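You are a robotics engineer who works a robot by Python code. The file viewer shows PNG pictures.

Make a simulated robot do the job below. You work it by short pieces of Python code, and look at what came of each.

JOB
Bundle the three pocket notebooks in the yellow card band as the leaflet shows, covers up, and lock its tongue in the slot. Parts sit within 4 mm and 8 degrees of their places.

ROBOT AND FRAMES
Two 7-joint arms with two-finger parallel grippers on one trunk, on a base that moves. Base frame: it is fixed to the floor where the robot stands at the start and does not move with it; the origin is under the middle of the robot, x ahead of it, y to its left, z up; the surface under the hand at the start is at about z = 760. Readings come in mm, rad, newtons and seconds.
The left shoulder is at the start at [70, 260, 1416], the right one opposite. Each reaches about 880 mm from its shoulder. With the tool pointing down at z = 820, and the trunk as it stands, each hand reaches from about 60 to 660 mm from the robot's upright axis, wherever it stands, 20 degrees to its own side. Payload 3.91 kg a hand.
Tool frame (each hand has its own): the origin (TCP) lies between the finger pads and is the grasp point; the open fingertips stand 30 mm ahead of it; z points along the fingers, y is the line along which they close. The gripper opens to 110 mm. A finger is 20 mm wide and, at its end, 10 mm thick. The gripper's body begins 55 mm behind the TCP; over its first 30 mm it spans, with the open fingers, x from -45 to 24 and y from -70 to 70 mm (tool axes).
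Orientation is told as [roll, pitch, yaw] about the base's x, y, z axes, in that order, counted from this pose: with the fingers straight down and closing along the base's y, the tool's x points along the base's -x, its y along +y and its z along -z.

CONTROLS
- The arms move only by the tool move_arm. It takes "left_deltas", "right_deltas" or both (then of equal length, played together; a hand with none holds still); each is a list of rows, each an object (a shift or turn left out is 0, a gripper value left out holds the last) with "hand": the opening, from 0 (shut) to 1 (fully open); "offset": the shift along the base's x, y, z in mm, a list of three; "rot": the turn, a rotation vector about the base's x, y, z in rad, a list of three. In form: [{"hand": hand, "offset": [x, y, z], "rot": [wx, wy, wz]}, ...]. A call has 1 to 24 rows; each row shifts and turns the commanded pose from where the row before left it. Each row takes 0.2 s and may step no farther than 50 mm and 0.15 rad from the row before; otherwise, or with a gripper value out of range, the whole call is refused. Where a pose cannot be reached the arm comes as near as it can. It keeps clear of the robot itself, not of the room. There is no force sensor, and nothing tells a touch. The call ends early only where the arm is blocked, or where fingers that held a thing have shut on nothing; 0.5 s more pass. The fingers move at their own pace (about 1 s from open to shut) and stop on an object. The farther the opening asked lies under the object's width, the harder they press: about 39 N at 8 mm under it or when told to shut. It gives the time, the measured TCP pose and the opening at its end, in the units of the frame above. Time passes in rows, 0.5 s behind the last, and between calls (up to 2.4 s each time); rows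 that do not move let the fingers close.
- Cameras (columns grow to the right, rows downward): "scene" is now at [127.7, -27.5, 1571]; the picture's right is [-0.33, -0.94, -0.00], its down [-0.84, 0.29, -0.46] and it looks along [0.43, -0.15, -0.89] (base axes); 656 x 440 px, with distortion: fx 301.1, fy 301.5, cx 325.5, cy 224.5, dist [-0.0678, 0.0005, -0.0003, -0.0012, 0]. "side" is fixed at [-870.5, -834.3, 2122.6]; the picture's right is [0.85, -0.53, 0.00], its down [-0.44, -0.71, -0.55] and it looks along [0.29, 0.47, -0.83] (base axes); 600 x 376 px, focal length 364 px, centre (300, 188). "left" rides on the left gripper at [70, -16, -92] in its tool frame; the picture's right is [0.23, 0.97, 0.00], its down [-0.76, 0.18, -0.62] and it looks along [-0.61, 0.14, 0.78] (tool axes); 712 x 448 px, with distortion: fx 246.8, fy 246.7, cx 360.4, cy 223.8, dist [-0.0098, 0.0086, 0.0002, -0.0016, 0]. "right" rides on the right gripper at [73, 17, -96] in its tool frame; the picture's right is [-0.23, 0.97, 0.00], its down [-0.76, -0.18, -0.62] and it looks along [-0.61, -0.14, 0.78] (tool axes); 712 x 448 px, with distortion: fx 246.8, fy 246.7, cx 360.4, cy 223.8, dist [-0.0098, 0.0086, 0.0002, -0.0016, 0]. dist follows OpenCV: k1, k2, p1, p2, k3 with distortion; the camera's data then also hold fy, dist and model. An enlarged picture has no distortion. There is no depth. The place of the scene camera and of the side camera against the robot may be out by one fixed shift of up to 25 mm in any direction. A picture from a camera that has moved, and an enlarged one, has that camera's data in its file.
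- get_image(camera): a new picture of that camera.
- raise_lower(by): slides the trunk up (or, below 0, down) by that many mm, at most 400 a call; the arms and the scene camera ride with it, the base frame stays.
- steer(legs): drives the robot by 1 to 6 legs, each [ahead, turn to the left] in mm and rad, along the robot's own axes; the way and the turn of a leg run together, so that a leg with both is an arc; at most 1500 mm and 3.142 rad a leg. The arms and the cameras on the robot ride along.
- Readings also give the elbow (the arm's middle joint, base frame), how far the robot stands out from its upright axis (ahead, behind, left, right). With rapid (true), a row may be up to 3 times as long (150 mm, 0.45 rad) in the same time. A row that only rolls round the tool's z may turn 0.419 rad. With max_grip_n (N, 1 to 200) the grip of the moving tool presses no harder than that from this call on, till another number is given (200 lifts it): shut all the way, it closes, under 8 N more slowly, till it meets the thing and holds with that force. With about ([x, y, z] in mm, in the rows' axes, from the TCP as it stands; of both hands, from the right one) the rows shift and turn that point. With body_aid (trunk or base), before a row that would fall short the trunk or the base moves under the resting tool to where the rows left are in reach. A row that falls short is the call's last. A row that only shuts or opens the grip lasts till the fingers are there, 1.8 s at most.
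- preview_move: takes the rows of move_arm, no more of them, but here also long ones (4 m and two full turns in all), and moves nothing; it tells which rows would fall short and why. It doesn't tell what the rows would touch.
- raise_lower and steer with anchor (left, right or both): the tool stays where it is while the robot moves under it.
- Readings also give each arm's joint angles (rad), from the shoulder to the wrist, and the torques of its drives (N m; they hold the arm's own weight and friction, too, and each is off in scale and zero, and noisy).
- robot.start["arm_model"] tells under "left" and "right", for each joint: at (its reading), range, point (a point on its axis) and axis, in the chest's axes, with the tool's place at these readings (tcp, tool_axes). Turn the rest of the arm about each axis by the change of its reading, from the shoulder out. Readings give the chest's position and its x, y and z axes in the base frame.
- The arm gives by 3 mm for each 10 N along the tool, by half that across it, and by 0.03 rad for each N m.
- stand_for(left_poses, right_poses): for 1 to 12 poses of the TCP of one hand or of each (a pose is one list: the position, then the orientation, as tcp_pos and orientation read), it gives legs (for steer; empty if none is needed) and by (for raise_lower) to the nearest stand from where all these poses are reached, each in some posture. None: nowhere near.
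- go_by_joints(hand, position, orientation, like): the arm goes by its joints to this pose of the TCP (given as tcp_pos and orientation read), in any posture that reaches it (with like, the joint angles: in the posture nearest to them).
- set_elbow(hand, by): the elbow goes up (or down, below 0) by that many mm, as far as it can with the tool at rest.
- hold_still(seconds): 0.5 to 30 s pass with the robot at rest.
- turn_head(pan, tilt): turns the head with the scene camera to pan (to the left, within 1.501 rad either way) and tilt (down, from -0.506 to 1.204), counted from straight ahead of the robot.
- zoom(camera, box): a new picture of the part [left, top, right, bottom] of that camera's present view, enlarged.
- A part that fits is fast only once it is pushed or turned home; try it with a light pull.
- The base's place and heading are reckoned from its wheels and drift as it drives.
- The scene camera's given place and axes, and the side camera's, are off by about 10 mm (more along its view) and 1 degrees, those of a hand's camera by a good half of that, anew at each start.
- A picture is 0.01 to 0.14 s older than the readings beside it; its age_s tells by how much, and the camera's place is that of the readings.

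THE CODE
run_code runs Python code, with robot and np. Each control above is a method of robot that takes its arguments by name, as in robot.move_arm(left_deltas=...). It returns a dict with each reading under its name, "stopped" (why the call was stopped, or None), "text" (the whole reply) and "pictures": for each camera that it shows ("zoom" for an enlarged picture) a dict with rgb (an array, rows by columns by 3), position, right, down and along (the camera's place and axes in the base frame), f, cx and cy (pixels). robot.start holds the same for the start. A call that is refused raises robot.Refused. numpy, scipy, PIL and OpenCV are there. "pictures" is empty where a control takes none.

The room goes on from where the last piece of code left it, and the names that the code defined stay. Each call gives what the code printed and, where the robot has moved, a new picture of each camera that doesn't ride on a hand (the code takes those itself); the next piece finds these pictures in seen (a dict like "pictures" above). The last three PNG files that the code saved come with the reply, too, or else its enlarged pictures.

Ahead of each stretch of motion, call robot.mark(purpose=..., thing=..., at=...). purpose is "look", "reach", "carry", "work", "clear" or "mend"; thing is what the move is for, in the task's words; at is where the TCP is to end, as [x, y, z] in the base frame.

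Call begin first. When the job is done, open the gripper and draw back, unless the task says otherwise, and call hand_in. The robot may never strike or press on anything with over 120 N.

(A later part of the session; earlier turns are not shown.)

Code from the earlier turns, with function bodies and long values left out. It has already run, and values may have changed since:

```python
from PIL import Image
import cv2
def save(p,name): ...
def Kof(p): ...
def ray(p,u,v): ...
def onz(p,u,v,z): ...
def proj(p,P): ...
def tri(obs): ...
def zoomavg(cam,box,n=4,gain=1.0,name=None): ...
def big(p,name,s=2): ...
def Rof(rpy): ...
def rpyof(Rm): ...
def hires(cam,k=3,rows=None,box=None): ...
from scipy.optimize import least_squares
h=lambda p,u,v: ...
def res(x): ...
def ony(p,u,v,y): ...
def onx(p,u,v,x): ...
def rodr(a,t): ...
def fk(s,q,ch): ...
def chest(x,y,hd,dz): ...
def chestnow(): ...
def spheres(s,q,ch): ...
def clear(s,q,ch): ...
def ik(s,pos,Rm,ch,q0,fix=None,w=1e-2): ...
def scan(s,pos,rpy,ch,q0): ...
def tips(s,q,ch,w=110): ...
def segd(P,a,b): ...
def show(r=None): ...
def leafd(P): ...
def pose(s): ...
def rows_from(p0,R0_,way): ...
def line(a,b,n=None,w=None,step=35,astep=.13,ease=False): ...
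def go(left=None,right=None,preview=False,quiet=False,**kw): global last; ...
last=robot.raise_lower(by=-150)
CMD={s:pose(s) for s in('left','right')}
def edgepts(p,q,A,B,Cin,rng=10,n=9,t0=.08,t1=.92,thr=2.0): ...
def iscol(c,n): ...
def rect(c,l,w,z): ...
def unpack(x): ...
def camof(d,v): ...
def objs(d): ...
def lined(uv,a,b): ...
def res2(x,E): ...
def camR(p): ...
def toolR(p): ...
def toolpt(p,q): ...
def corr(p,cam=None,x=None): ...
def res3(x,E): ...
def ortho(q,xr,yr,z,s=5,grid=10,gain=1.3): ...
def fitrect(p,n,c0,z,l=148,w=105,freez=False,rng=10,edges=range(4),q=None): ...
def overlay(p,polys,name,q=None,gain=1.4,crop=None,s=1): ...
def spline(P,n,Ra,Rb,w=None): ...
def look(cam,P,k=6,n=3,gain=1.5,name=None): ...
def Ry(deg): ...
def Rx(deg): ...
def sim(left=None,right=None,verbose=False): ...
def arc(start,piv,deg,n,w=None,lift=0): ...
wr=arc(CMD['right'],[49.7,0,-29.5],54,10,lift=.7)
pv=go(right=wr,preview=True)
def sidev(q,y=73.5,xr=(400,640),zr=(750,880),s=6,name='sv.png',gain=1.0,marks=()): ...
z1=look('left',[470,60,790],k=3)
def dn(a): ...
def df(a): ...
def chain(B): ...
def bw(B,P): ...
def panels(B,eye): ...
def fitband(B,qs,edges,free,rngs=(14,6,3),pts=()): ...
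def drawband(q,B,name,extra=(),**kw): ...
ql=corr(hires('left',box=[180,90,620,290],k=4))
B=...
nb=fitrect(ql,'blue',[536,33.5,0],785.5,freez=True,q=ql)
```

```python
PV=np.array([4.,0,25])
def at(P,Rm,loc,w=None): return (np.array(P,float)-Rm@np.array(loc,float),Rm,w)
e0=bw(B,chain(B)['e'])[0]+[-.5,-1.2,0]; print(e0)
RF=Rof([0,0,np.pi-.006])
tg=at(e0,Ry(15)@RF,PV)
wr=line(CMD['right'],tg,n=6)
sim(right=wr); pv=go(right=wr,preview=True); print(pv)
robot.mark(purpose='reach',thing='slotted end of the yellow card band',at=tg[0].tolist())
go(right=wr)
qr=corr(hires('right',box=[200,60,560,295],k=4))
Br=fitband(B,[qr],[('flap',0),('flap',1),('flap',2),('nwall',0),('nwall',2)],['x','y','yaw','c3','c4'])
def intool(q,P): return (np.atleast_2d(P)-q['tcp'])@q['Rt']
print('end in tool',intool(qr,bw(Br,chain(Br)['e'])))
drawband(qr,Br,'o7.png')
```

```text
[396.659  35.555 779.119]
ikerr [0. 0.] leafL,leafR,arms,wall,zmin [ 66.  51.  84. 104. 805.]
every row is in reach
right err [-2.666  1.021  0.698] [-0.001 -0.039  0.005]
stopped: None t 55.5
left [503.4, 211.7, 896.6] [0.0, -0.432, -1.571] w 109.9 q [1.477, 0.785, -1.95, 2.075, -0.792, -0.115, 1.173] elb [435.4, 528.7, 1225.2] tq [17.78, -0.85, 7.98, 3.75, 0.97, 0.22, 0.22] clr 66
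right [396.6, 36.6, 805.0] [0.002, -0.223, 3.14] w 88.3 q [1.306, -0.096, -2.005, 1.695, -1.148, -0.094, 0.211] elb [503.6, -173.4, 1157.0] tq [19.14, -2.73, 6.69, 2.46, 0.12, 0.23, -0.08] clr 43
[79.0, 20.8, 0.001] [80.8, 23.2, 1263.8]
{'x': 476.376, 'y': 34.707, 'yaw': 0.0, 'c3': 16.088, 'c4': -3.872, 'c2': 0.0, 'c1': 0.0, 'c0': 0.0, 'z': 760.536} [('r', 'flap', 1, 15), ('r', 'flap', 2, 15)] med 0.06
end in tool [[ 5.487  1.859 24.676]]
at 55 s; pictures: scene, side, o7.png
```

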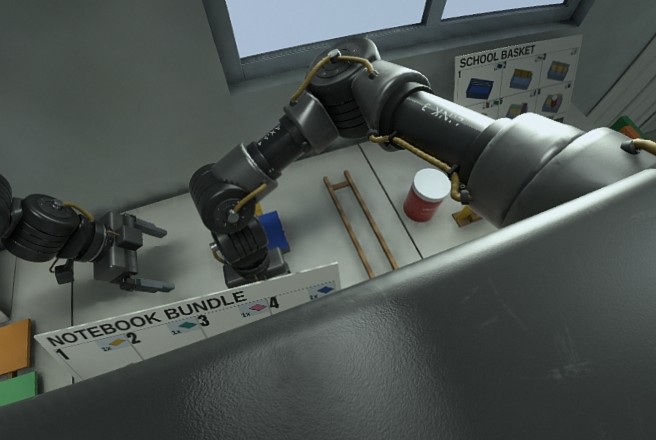

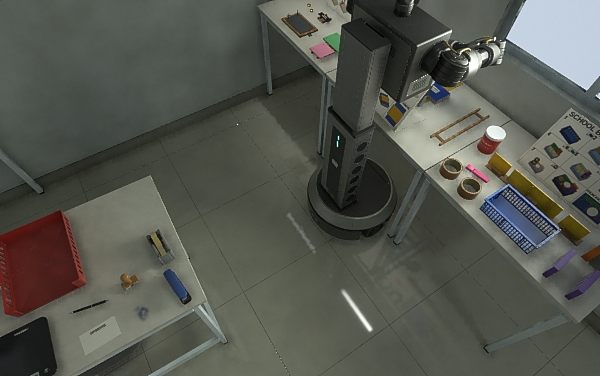

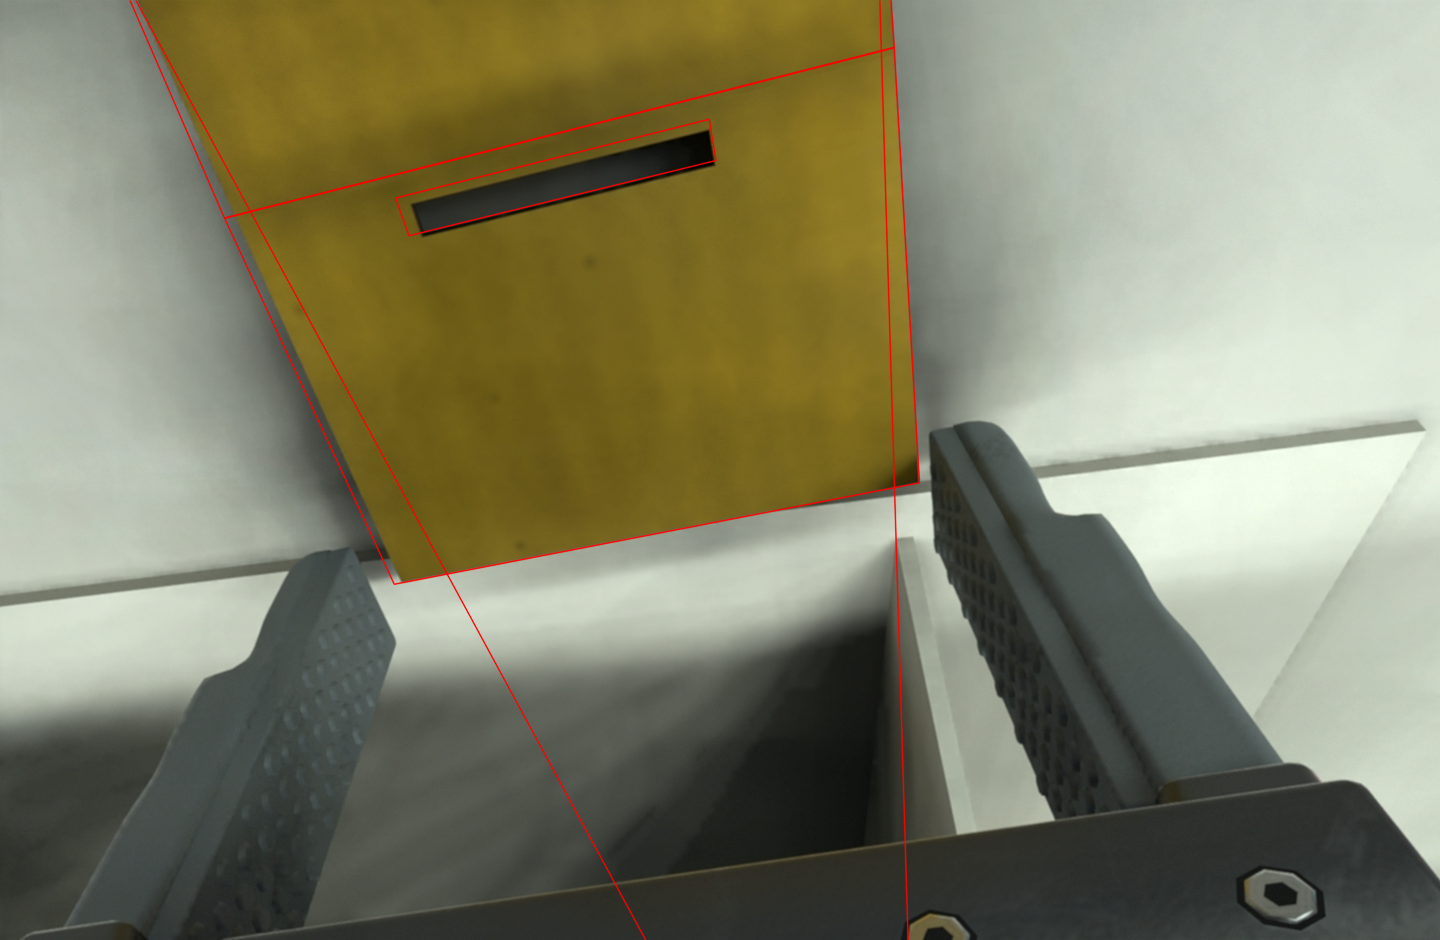

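```python
def drawband(q,B,name,extra=(),**kw): overlay(q,[P for P in list(panels(B,q['position']).values())+list(extra) if min((P-q['position'])@q['along'])>10],name,q=q,**kw)
Br=fitband(Br,[qr],[('flap',0),('flap',1),('flap',2),('nwall',0),('nwall',2)],['x','y','yaw','c3','c4'],rngs=(16,6,3))
el=intool(qr,bw(Br,chain(Br)['e']))[0]; print('end in tool',el)
CMD['right']=(qr['tcp'].copy(),qr['Rt'])
tg=at(bw(Br,chain(Br)['e'])[0],Ry(13)@RF,PV)
go(right=[tg,(tg[0],tg[1],66)],max_grip_n=4)
qr=corr(hires('right',box=[200,60,560,295],k=4))
Br=fitband(Br,[qr],[('flap',0),('flap',1),('flap',2),('nwall',0),('nwall',2)],['x','y','yaw','c3','c4'],rngs=(18,12,6,3))
print('end in tool',intool(qr,bw(Br,chain(Br)['e'])))
drawband(qr,Br,'o8.png')
```

```text
{'x': 475.317, 'y': 34.235, 'yaw': -0.002, 'c3': 11.957, 'c4': 0.659, 'c2': 0.0, 'c1': 0.0, 'c0': 0.0, 'z': 760.536} [('r', 'flap', 0, 15), ('r', 'flap', 1, 15), ('r', 'flap', 2, 15), ('r', 'nwall', 0, 13), ('r', 'nwall', 2, 2)] med 0.16
end in tool [ 4.41   2.184 26.502]
right err [ 0.239  0.205 -1.442] [-0.001 -0.002 -0.006]
stopped: None t 57.1
left [503.5, 211.6, 896.5] [0.0, -0.432, -1.571] w 109.9 q [1.477, 0.785, -1.95, 2.075, -0.792, -0.117, 1.173] elb [435.4, 528.7, 1225.2] tq [17.48, -0.78, 8.26, 2.54, 0.98, 0.27, 0.08] clr 66
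right [397.0, 34.6, 802.0] [0.002, -0.225, 3.129] w 79.3 q [1.3, -0.089, -2.009, 1.696, -1.147, -0.099, 0.215] elb [506.2, -176.3, 1152.9] tq [18.77, -2.37, 6.74, 2.25, 0.3, 0.05, -0.06] clr 45
[78.9, 20.8, 0.001] [81.0, 23.1, 1263.8]
{'x': 475.523, 'y': 34.579, 'yaw': -0.001, 'c3': 11.001, 'c4': 1.555, 'c2': 0.0, 'c1': 0.0, 'c0': 0.0, 'z': 760.536} [('r', 'flap', 0, 15), ('r', 'flap', 1, 15), ('r', 'flap', 2, 15), ('r', 'nwall', 0, 14), ('r', 'nwall', 2, 3)] med 0.27
end in tool [[ 3.592 -0.085 24.128]]
at 57 s; pictures: scene, side, o8.png
```

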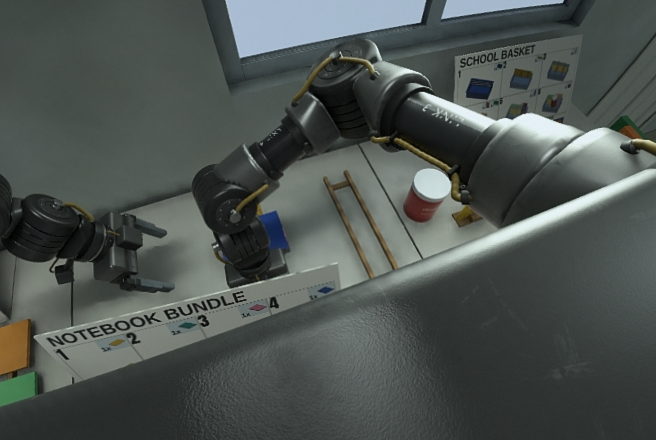

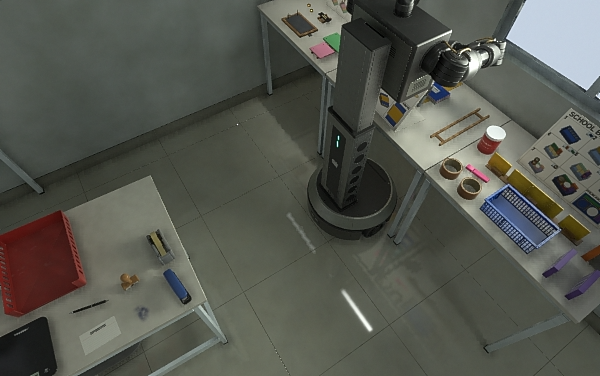

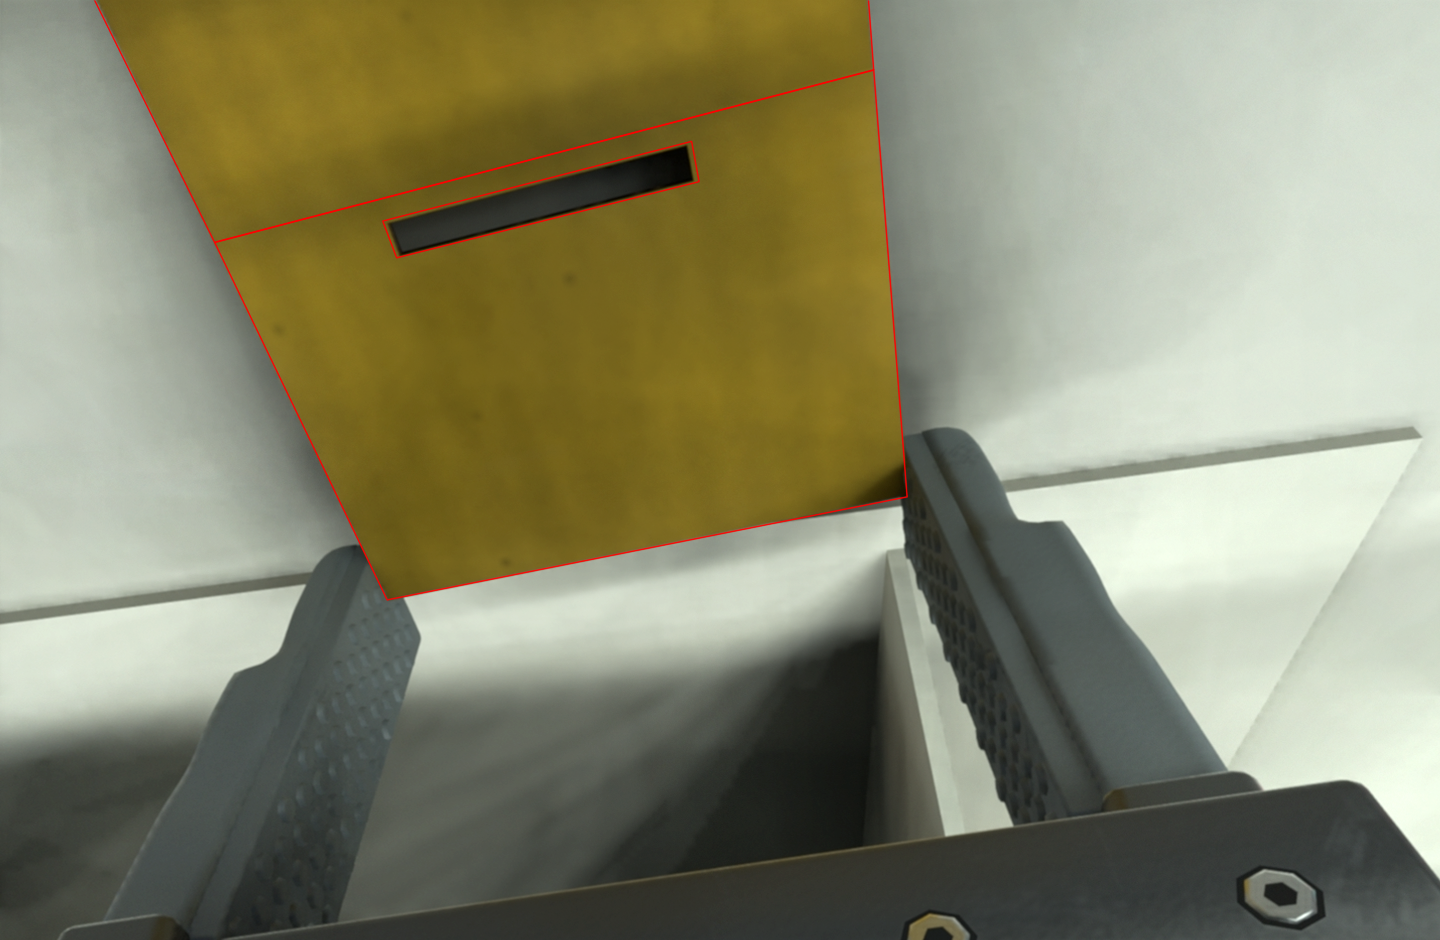

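```python
PV=np.array([3.6,0,24.1]); RF=Rof([0,0,np.pi-.001])
CMD['right']=(CMD['right'][0]+[.2,.2,-1.1],qr['Rt'])
Bm=dict(Br,z=760.7,yaw=0)
def nearpath(Bm,st): return [at(bw(Bm,chain(dict(Bm,c3=a,c4=b))['e'])[0],Ry(t)@RF,PV) for a,b,t in st]
wr=nearpath(Bm,[(14,5,13),(20,10,14),(28,14,15),(38,16,17),(48,17,19),(58,18,21),(68,19,23),(78,20,25),(86,22,26),(92,25,27),(95,28,27)])
sim(right=wr); pv=go(right=wr,preview=True); print(pv)
if 'every' in pv:
    robot.mark(purpose='work',thing='slotted end of the yellow card band',at=wr[-1][0].tolist())
    go(right=wr)
    z1=look('left',[500,60,800],k=3); sidev(z1,y=74.5,xr=(420,640))
    qr=corr(hires('right',box=[200,0,560,295],k=4)); save(qr,'o9.png')
```

```text
ikerr [0. 0.] leafL,leafR,arms,wall,zmin [ 66.  43.  86.  97. 855.]
every row is in reach
right err [ 3.609 -1.282  1.337] [-0.001 -0.002  0.004]
stopped: None t 59.8
left [503.5, 211.4, 896.5] [0.0, -0.432, -1.571] w 109.9 q [1.477, 0.785, -1.95, 2.075, -0.792, -0.117, 1.173] elb [435.4, 528.7, 1225.2] tq [16.82, -0.9, 8.3, 2.19, 0.89, 0.37, 0.11] clr 66
right [519.1, 33.3, 858.4] [0.002, -0.469, -3.139] w 79.6 q [1.442, -0.164, -2.033, 1.117, -1.246, 0.524, -0.286] elb [513.6, -150.1, 1204.8] tq [20.15, -1.8, 5.38, 0.95, 0.2, 0.14, -0.05] clr 165
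[79.0, 20.8, 0.001] [80.9, 23.0, 1263.9]
at 60 s; pictures: scene, side, sv.png, o9.png
```

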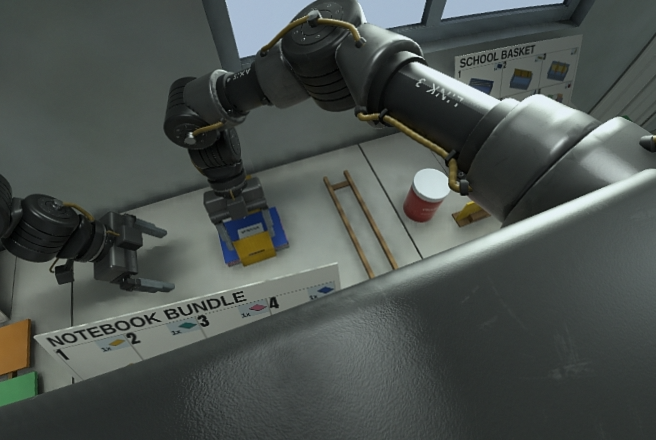

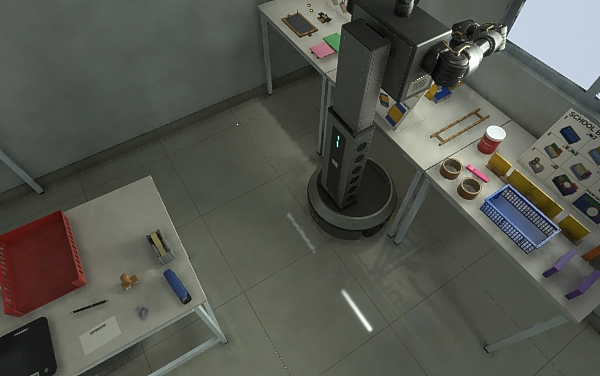

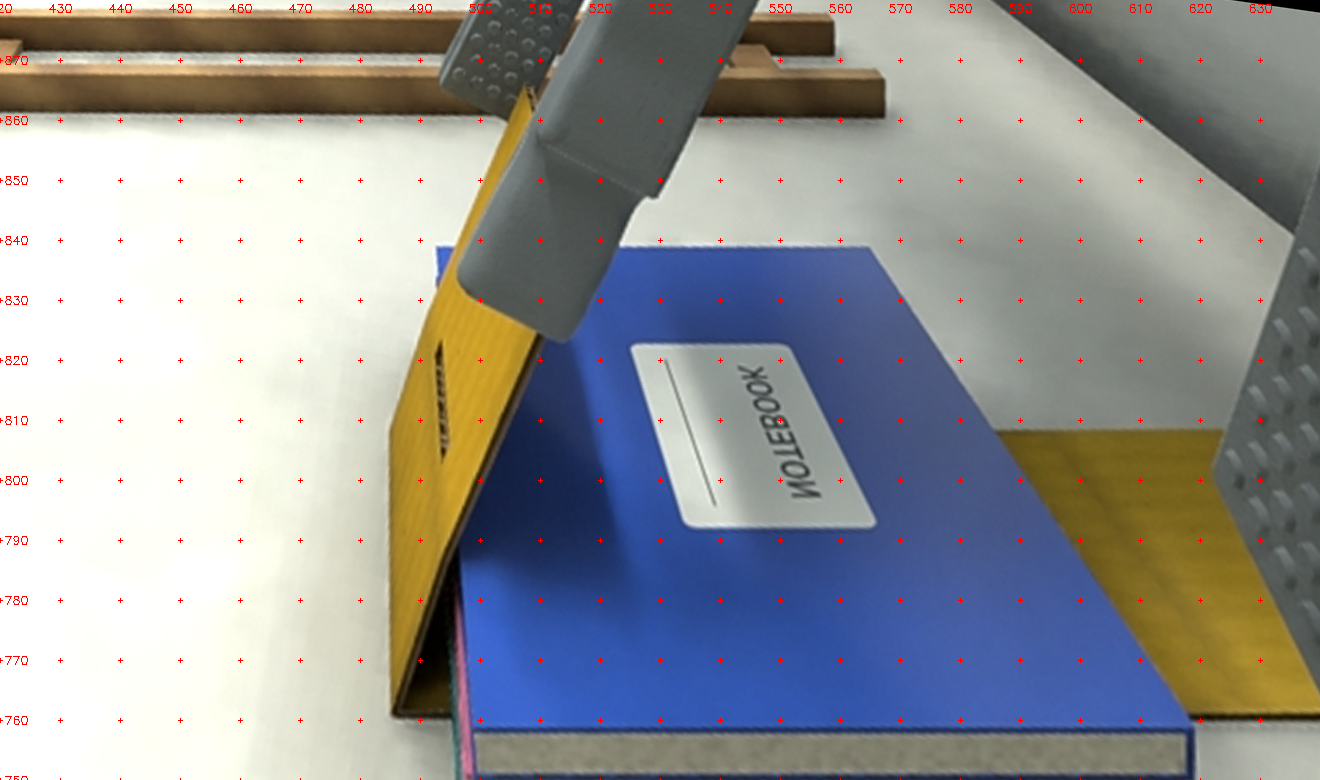

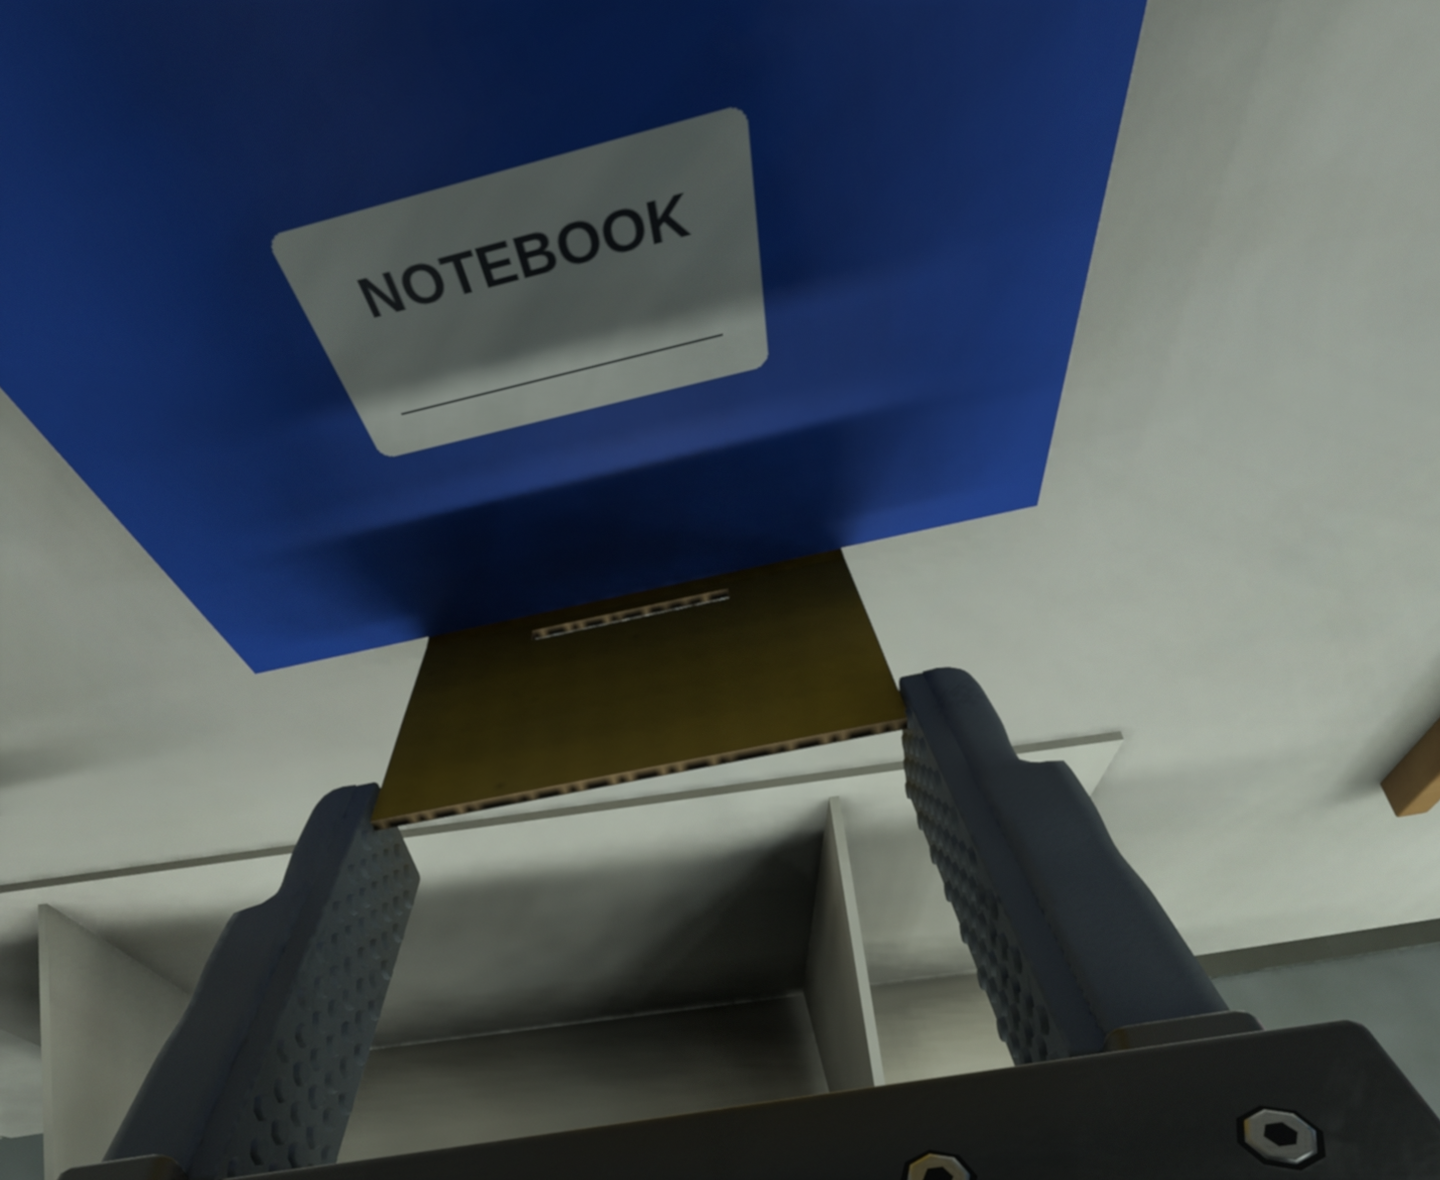

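```python
ql=corr(hires('left',box=[250,100,620,290],k=5))
B=dict(B,x=486.5,c3=108,c4=4)
B=fitband(B,[ql],[('flap',0),('flap',1),('flap',2),('nwall',0),('nwall',2),('top',0),('top',1),('top',2),('tongue',2)],['x','y','yaw','c3','c4','z'])
nb=fitrect(ql,'blue',[548,34,0],784.5,freez=True,q=ql)
drawband(ql,B,'o7.png',[rect(nb[:3],148,105,nb[3])])
Br=fitband(dict(B,x=B['x']-1.5,y=B['y']-1.5),[qr],[],['x','y','yaw','c4','z'],rngs=(3,),pts=[(qr,'flap',1,(371,822)),(qr,'flap',2,(908,717)),(qr,'slot',0,(532,632)),(qr,'slot',3,(728,590))])
print('end in tool',intool(qr,bw(Br,chain(Br)['e'])),intool(qr,bw(B,chain(B)['e'])))
z1=look('left',[540,100,775],k=5); sidev(z1,y=108,xr=(470,620),zr=(750,810),s=9)
z2=look('left',[745,35,762],k=6,name='z2.png')
```

```text
{'x': 485.834, 'y': 33.109, 'yaw': 0.001, 'c3': 107.897, 'c4': 5.053, 'c2': 0.0, 'c1': 0.0, 'c0': 0.0, 'z': 759.718} [('l', 'flap', 0, 12), ('l', 'flap', 1, 3), ('l', 'flap', 2, 15), ('l', 'nwall', 0, 14), ('l', 'nwall', 2, 15), ('l', 'top', 0, 12), ('l', 'top', 1, 7), ('l', 'top', 2, 5), ('l', 'tongue', 2, 15)] med 0.04
blue [549.3    33.373  -0.001 784.677] edges [(0, 9), (1, 12), (2, 8), (3, 21)] med 0.05
{'x': 485.795, 'y': 33.269, 'yaw': 0.007, 'c3': 107.897, 'c4': 5.595, 'c2': 0.0, 'c1': 0.0, 'c0': 0.0, 'z': 759.681} [] med 0.61
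end in tool [[ 7.399 -0.205 21.346]] [[ 6.899  0.118 21.329]]
at 60 s; pictures: o7.png, sv.png, z2.png
```

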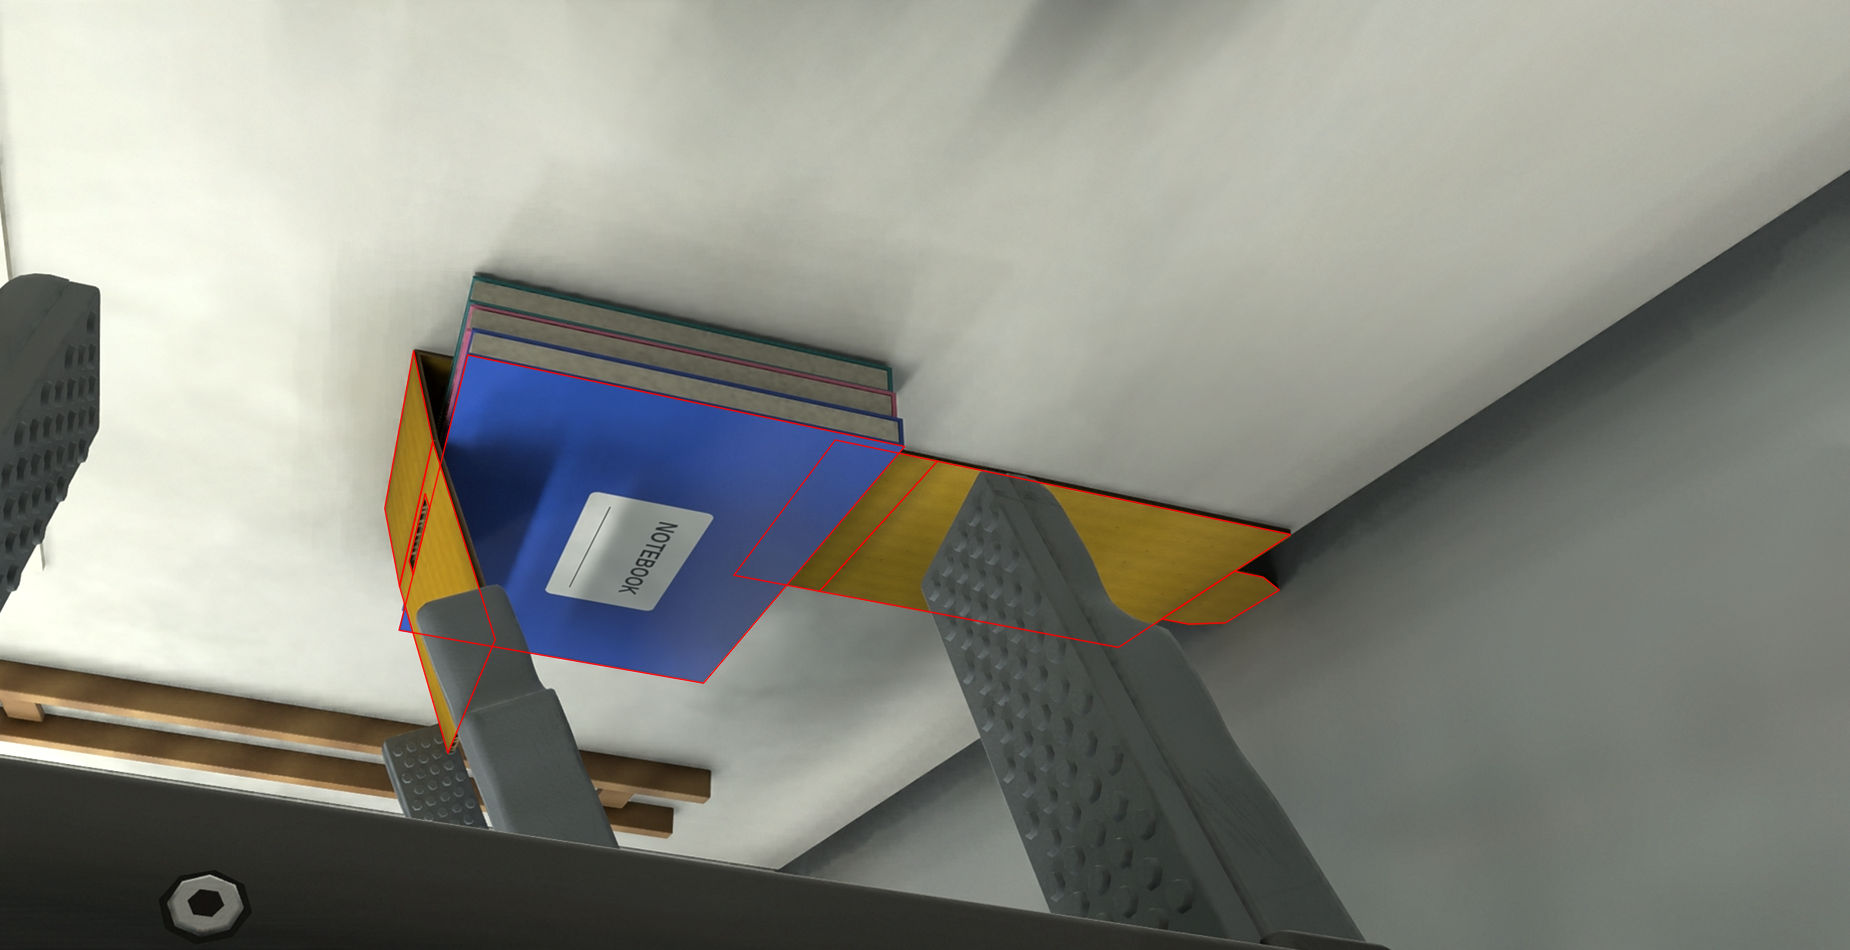

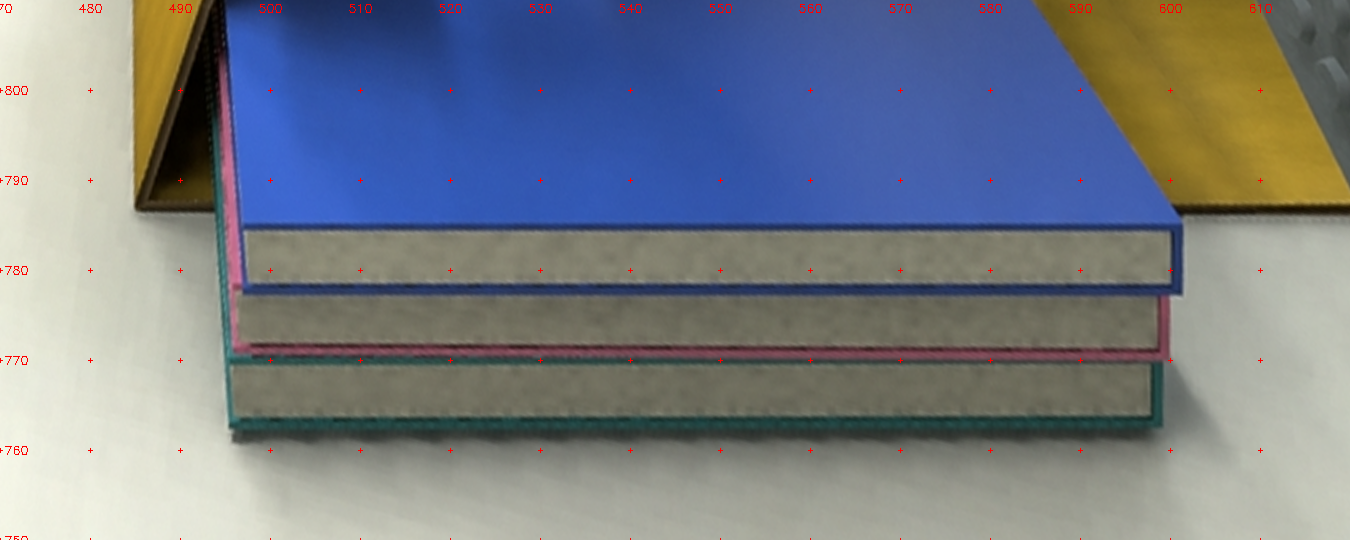

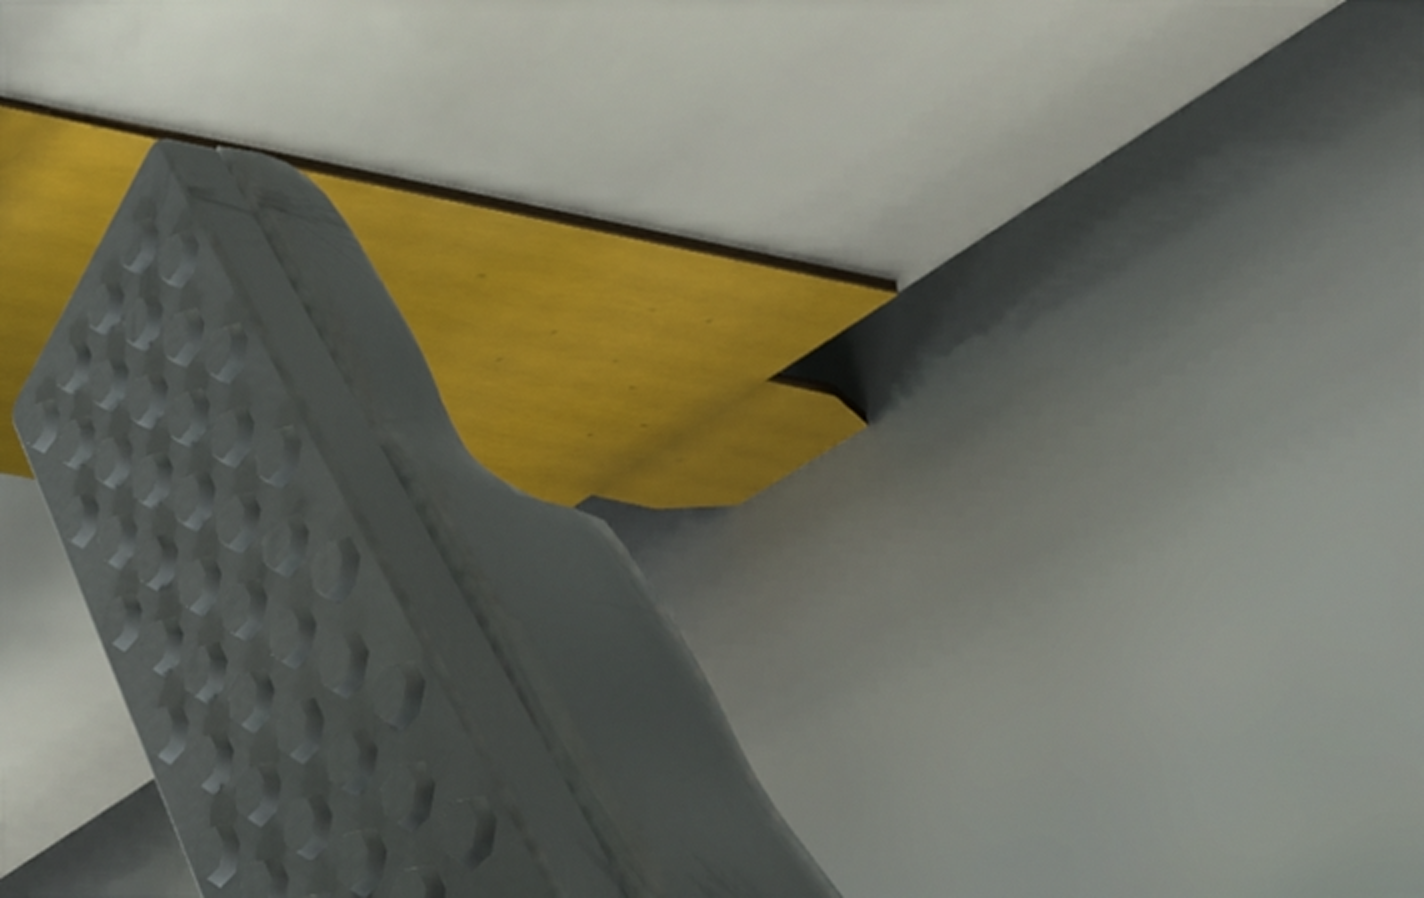

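```python
CMD['right']=(qr['tcp'].copy(),qr['Rt'])
go(right=[(*CMD['right'],90)],quiet=True,max_grip_n=10)
z1=look('left',[500,60,800],k=3); sidev(z1,y=73.2,xr=(400,620))
```

```text
right err [-3.5  0.2 -1.1] [-0.001  0.    -0.001]
at 61 s; pictures: scene, side, sv.png
```

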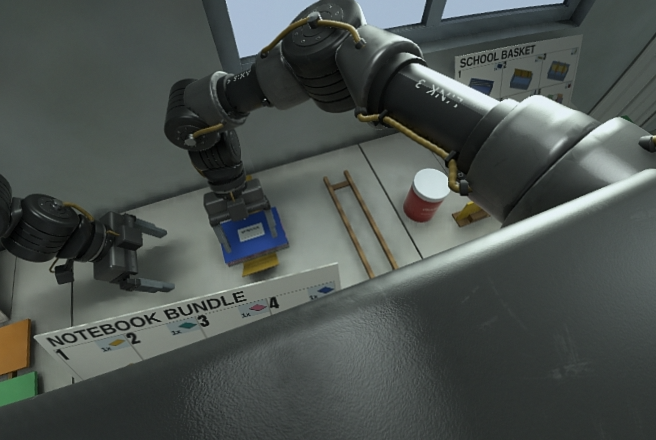

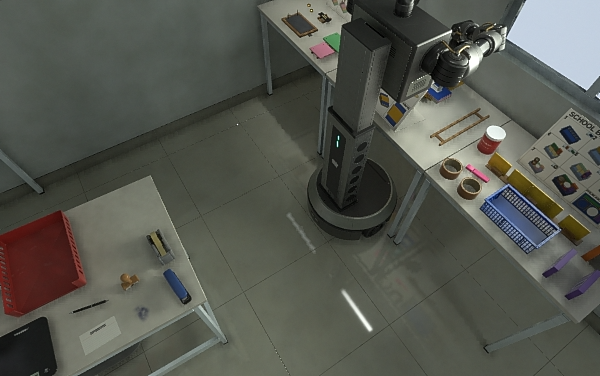

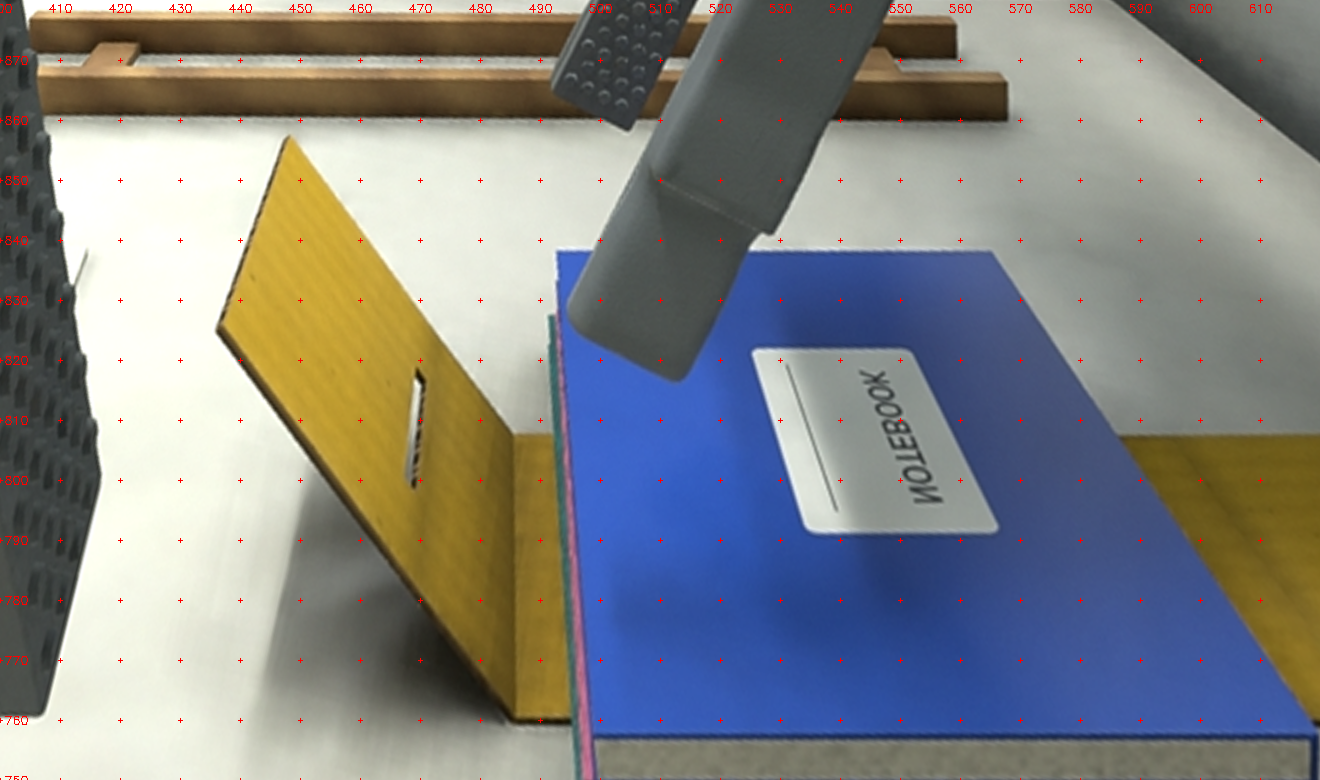

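```python
z1=look('left',[600,20,890],k=2,name='z2.png')
TIP=np.array([0,0,30.])
RL=Rx(-50)@Rof([0,0,-np.pi/2]); RR=Rx(50)@RF
print(RL[:,2],RR[:,2])
CMD['right']=(pose('right')[0]+[.8,0,.3],CMD['right'][1])
tp=CMD['right'][0]+CMD['right'][1]@TIP; print(tp)
wr=[at(P,Ry(t)@RF,TIP,94) for P,t in [([512,33.3,829],24),([532,33.3,826],19),([558,33.3,821],13),([586,33.3,815],7),([612,33.3,806],3),([632,33.3,793],0),([643,33.3,778],0),([646,33.3,768],0),([646,33.3,765],0)]]
sb=at([672,112,812],RL,TIP)
wl=spline([CMD['left'][0],[590,190,870],sb[0]],9,CMD['left'][1],RL,w=0)
o=sim(wl,wr,verbose=True); print(go(wl,wr,preview=True))
w2=arc(at([646,33.3,760],RF,TIP),[-46,0,-29.3],-42,7)
l2=[sb]*7+line(sb,at([672,56,800],RL,TIP),n=3)
o=sim(wl+l2,wr+w2); print(go(wl+l2,wr+w2,preview=True))
```

```text
[ 0.    -0.766 -0.643] [ 0.     0.766 -0.643]
[502.852  33.409 830.834]
0 [  0.   0.  75. 168.  91.  97. 896.] [ 1.45  0.81 -1.94  2.04 -0.75 -0.07  1.12] [ 1.45 -0.15 -2.02  1.16 -1.23  0.46 -0.25] (np.int64(24), np.int64(22))
1 [  0.   0.  94. 171.  91.  86. 898.] [ 1.43  0.8  -1.93  1.96 -0.7  -0.01  1.06] [ 1.46 -0.14 -2.03  1.17 -1.2   0.39 -0.24] (np.int64(24), np.int64(22))
2 [  0.   0. 119. 173.  89.  71. 896.] [ 1.4   0.77 -1.91  1.85 -0.66  0.07  1.01] [ 1.47 -0.15 -2.05  1.16 -1.16  0.31 -0.23] (np.int64(24), np.int64(22))
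3 [  0.   0. 146. 173.  82.  55. 887.] [ 1.38  0.73 -1.9   1.72 -0.62  0.15  0.96] [ 1.48 -0.15 -2.08  1.14 -1.11  0.23 -0.23] (np.int64(23), np.int64(22))
4 [  0.   0. 149. 168.  74.  38. 871.] [ 1.34  0.67 -1.89  1.59 -0.58  0.24  0.92] [ 1.47 -0.17 -2.11  1.07 -1.07  0.2  -0.26] (np.int64(23), np.int64(22))
5 [  0.   0. 134. 161.  64.  25. 854.] [ 1.31  0.61 -1.88  1.45 -0.54  0.33  0.89] [ 1.44 -0.2  -2.15  1.   -1.03  0.18 -0.29] (np.int64(23), np.int64(22))
6 [  0.   0. 118. 149.  54.  14. 838.] [ 1.28  0.55 -1.87  1.32 -0.51  0.4   0.86] [ 1.4  -0.23 -2.18  0.87 -1.01  0.22 -0.35] (np.int64(23), np.int64(22))
7 [  0.   0. 104. 140.  45.  11. 825.] [ 1.24  0.5  -1.85  1.22 -0.48  0.48  0.84] [ 1.38 -0.25 -2.2   0.81 -1.01  0.24 -0.38] (np.int64(22), np.int64(22))
8 [  0.   0.  95. 138.  41.   5. 814.] [ 1.22  0.48 -1.84  1.15 -0.45  0.53  0.83] [ 1.37 -0.25 -2.21  0.8  -1.    0.24 -0.38] (np.int64(22), np.int64(22))
ikerr [0. 0.] leafL,leafR,arms,wall,zmin [ 75. 138.  41.   5. 814.]
every row is in reach
Traceback (most recent call last):
  File "code43", line 12, in <module>
    w2=arc(at([646,33.3,760],RF,TIP),[-46,0,-29.3],-42,7)
  File "code35", line 3, in arc
    p0,Ra=start; p0=np.array(p0,float)+[0,0,lift]; pv=p0+np.array(piv,float)
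    ^^^^^
ValueError: too many values to unpack (expected 2)
at 61 s; pictures: scene, side, z2.png
```

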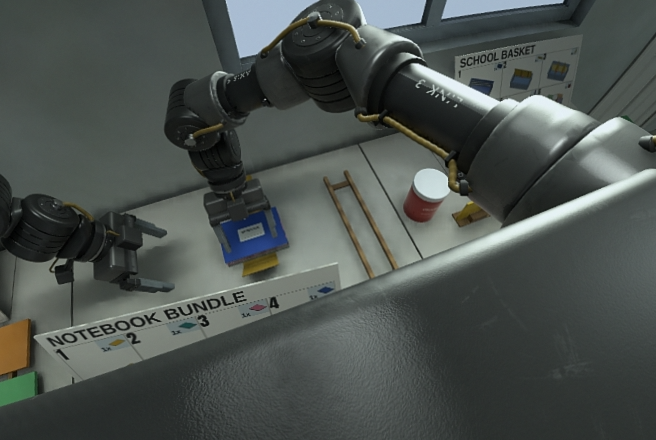

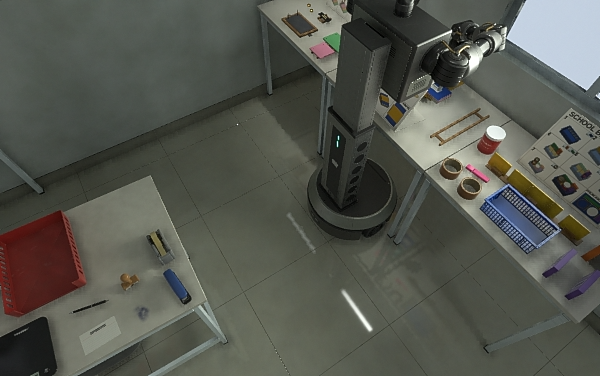

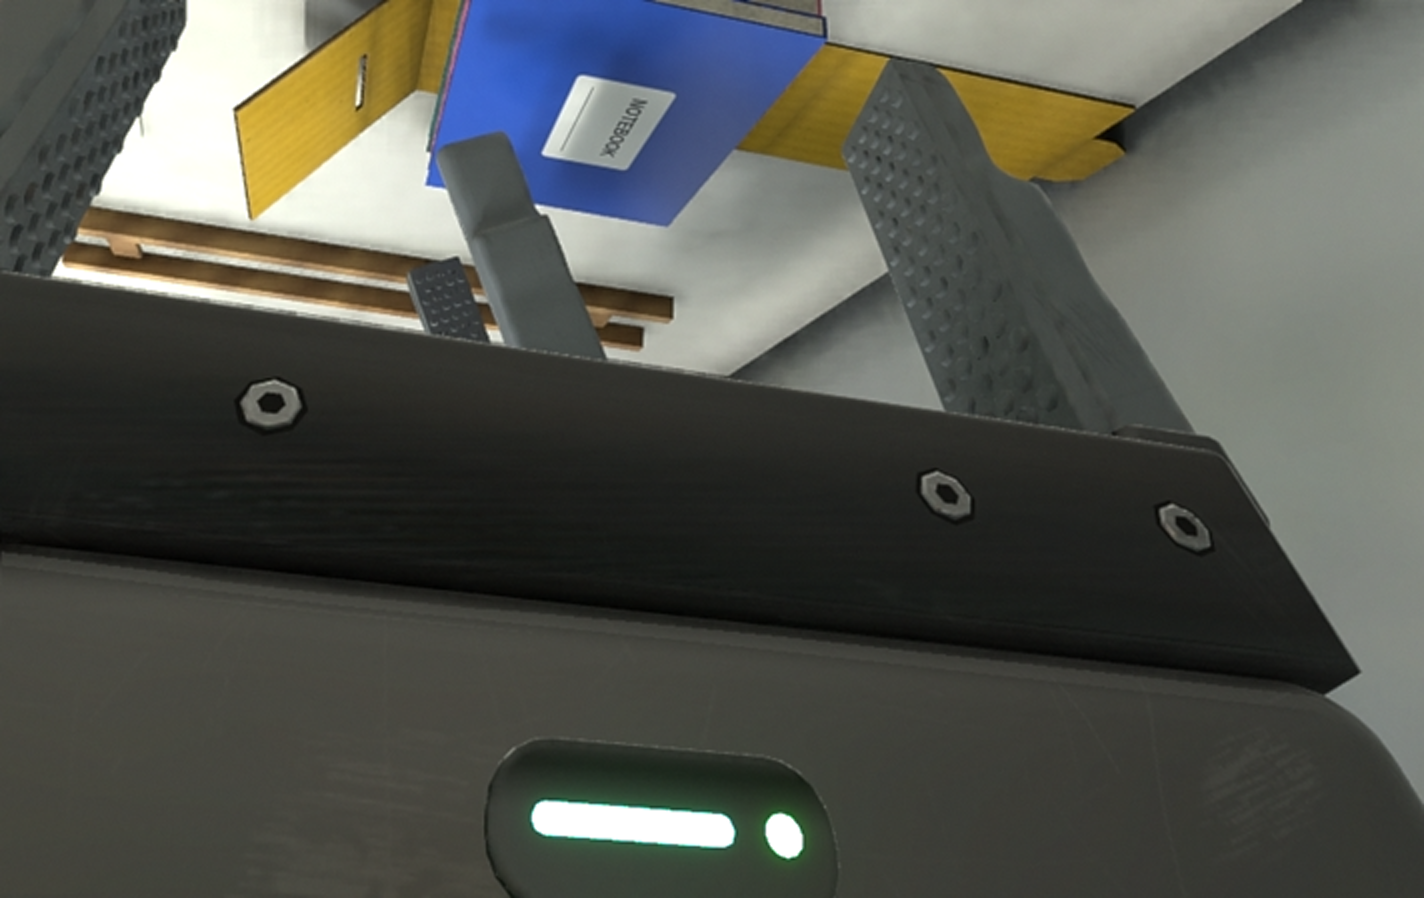

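```python
wr=[at(P,Ry(t)@RF,TIP,94) for P,t in [([512,33.3,829],24),([532,33.3,825],19),([558,33.3,819],13),([584,33.3,812],7),([606,33.3,804],3),([620,33.3,792],0),([622,33.3,778],0),([620,33.3,768],0),([618,33.3,765],0)]]
sb=at([660,125,815],RL,TIP)
wl=spline([CMD['left'][0],[585,195,872],sb[0]],9,CMD['left'][1],RL,w=0)
o=sim(wl,wr); pv=go(wl,wr,preview=True); print(pv)
if 'every' in pv and o[:,2:6].min()>10:
    robot.mark(purpose='mend',thing='stack of pocket notebooks',at=[608,33.3,794])
    go(wl,wr)
    qr=corr(hires('right',box=[130,0,600,298]))
    B=dict(B,c3=53,c4=0)
    nb=fitrect(qr,'blue',[549.3,33.4,0],785,freez=True,q=qr,rng=14)
    Br=fitband(B,[qr],[('top',0),('top',2),('fwall',0),('fwall',2)],['y','yaw','z'])
    drawband(qr,Br,'o7.png',[rect(nb[:3],148,105,nb[3])])
    ql=corr(hires('left',box=[0,0,712,298],k=2.5)); drawband(ql,B,'o8.png')
```

```text
ikerr [0. 0.] leafL,leafR,arms,wall,zmin [ 74. 149.  54.  17. 817.]
every row is in reach
left err [-0.3   -0.381 -0.484] [-0.004  0.001  0.001]
right err [-1.7  0.7 -1.5] [ 0.     0.004 -0.003]
stopped: None t 63.3
left [659.7, 147.6, 833.8] [-0.002, -0.877, -1.568] w 74.1 q [1.222, 0.522, -1.85, 1.213, -0.435, 0.524, 0.831] elb [469.8, 444.3, 1141.1] tq [22.27, 0.42, 8.38, 1.28, 1.1, 0.71, 0.15] clr 103
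right [616.3, 34.0, 793.5] [0.0, -0.004, 3.138] w 94.4 q [1.377, -0.195, -2.145, 0.981, -1.018, 0.126, -0.302] elb [504.5, -138.5, 1178.3] tq [23.51, -1.56, 5.11, -0.43, 0.12, -0.05, -0.07] clr 147
[79.0, 20.8, 0.001] [81.0, 23.4, 1263.9]
blue [548.943  33.22    0.    785.157] edges [(0, 15), (3, 3)] med 0.03
{'x': 485.834, 'y': 33.53, 'yaw': 0.001, 'c3': 53.0, 'c4': 0.0, 'c2': 0.0, 'c1': 0.0, 'c0': 0.0, 'z': 760.155} [('r', 'top', 0, 13), ('r', 'top', 2, 10), ('r', 'fwall', 0, 15), ('r', 'fwall', 2, 14)] med 0.12
at 66 s; pictures: scene, side, o7.png, o8.png
```

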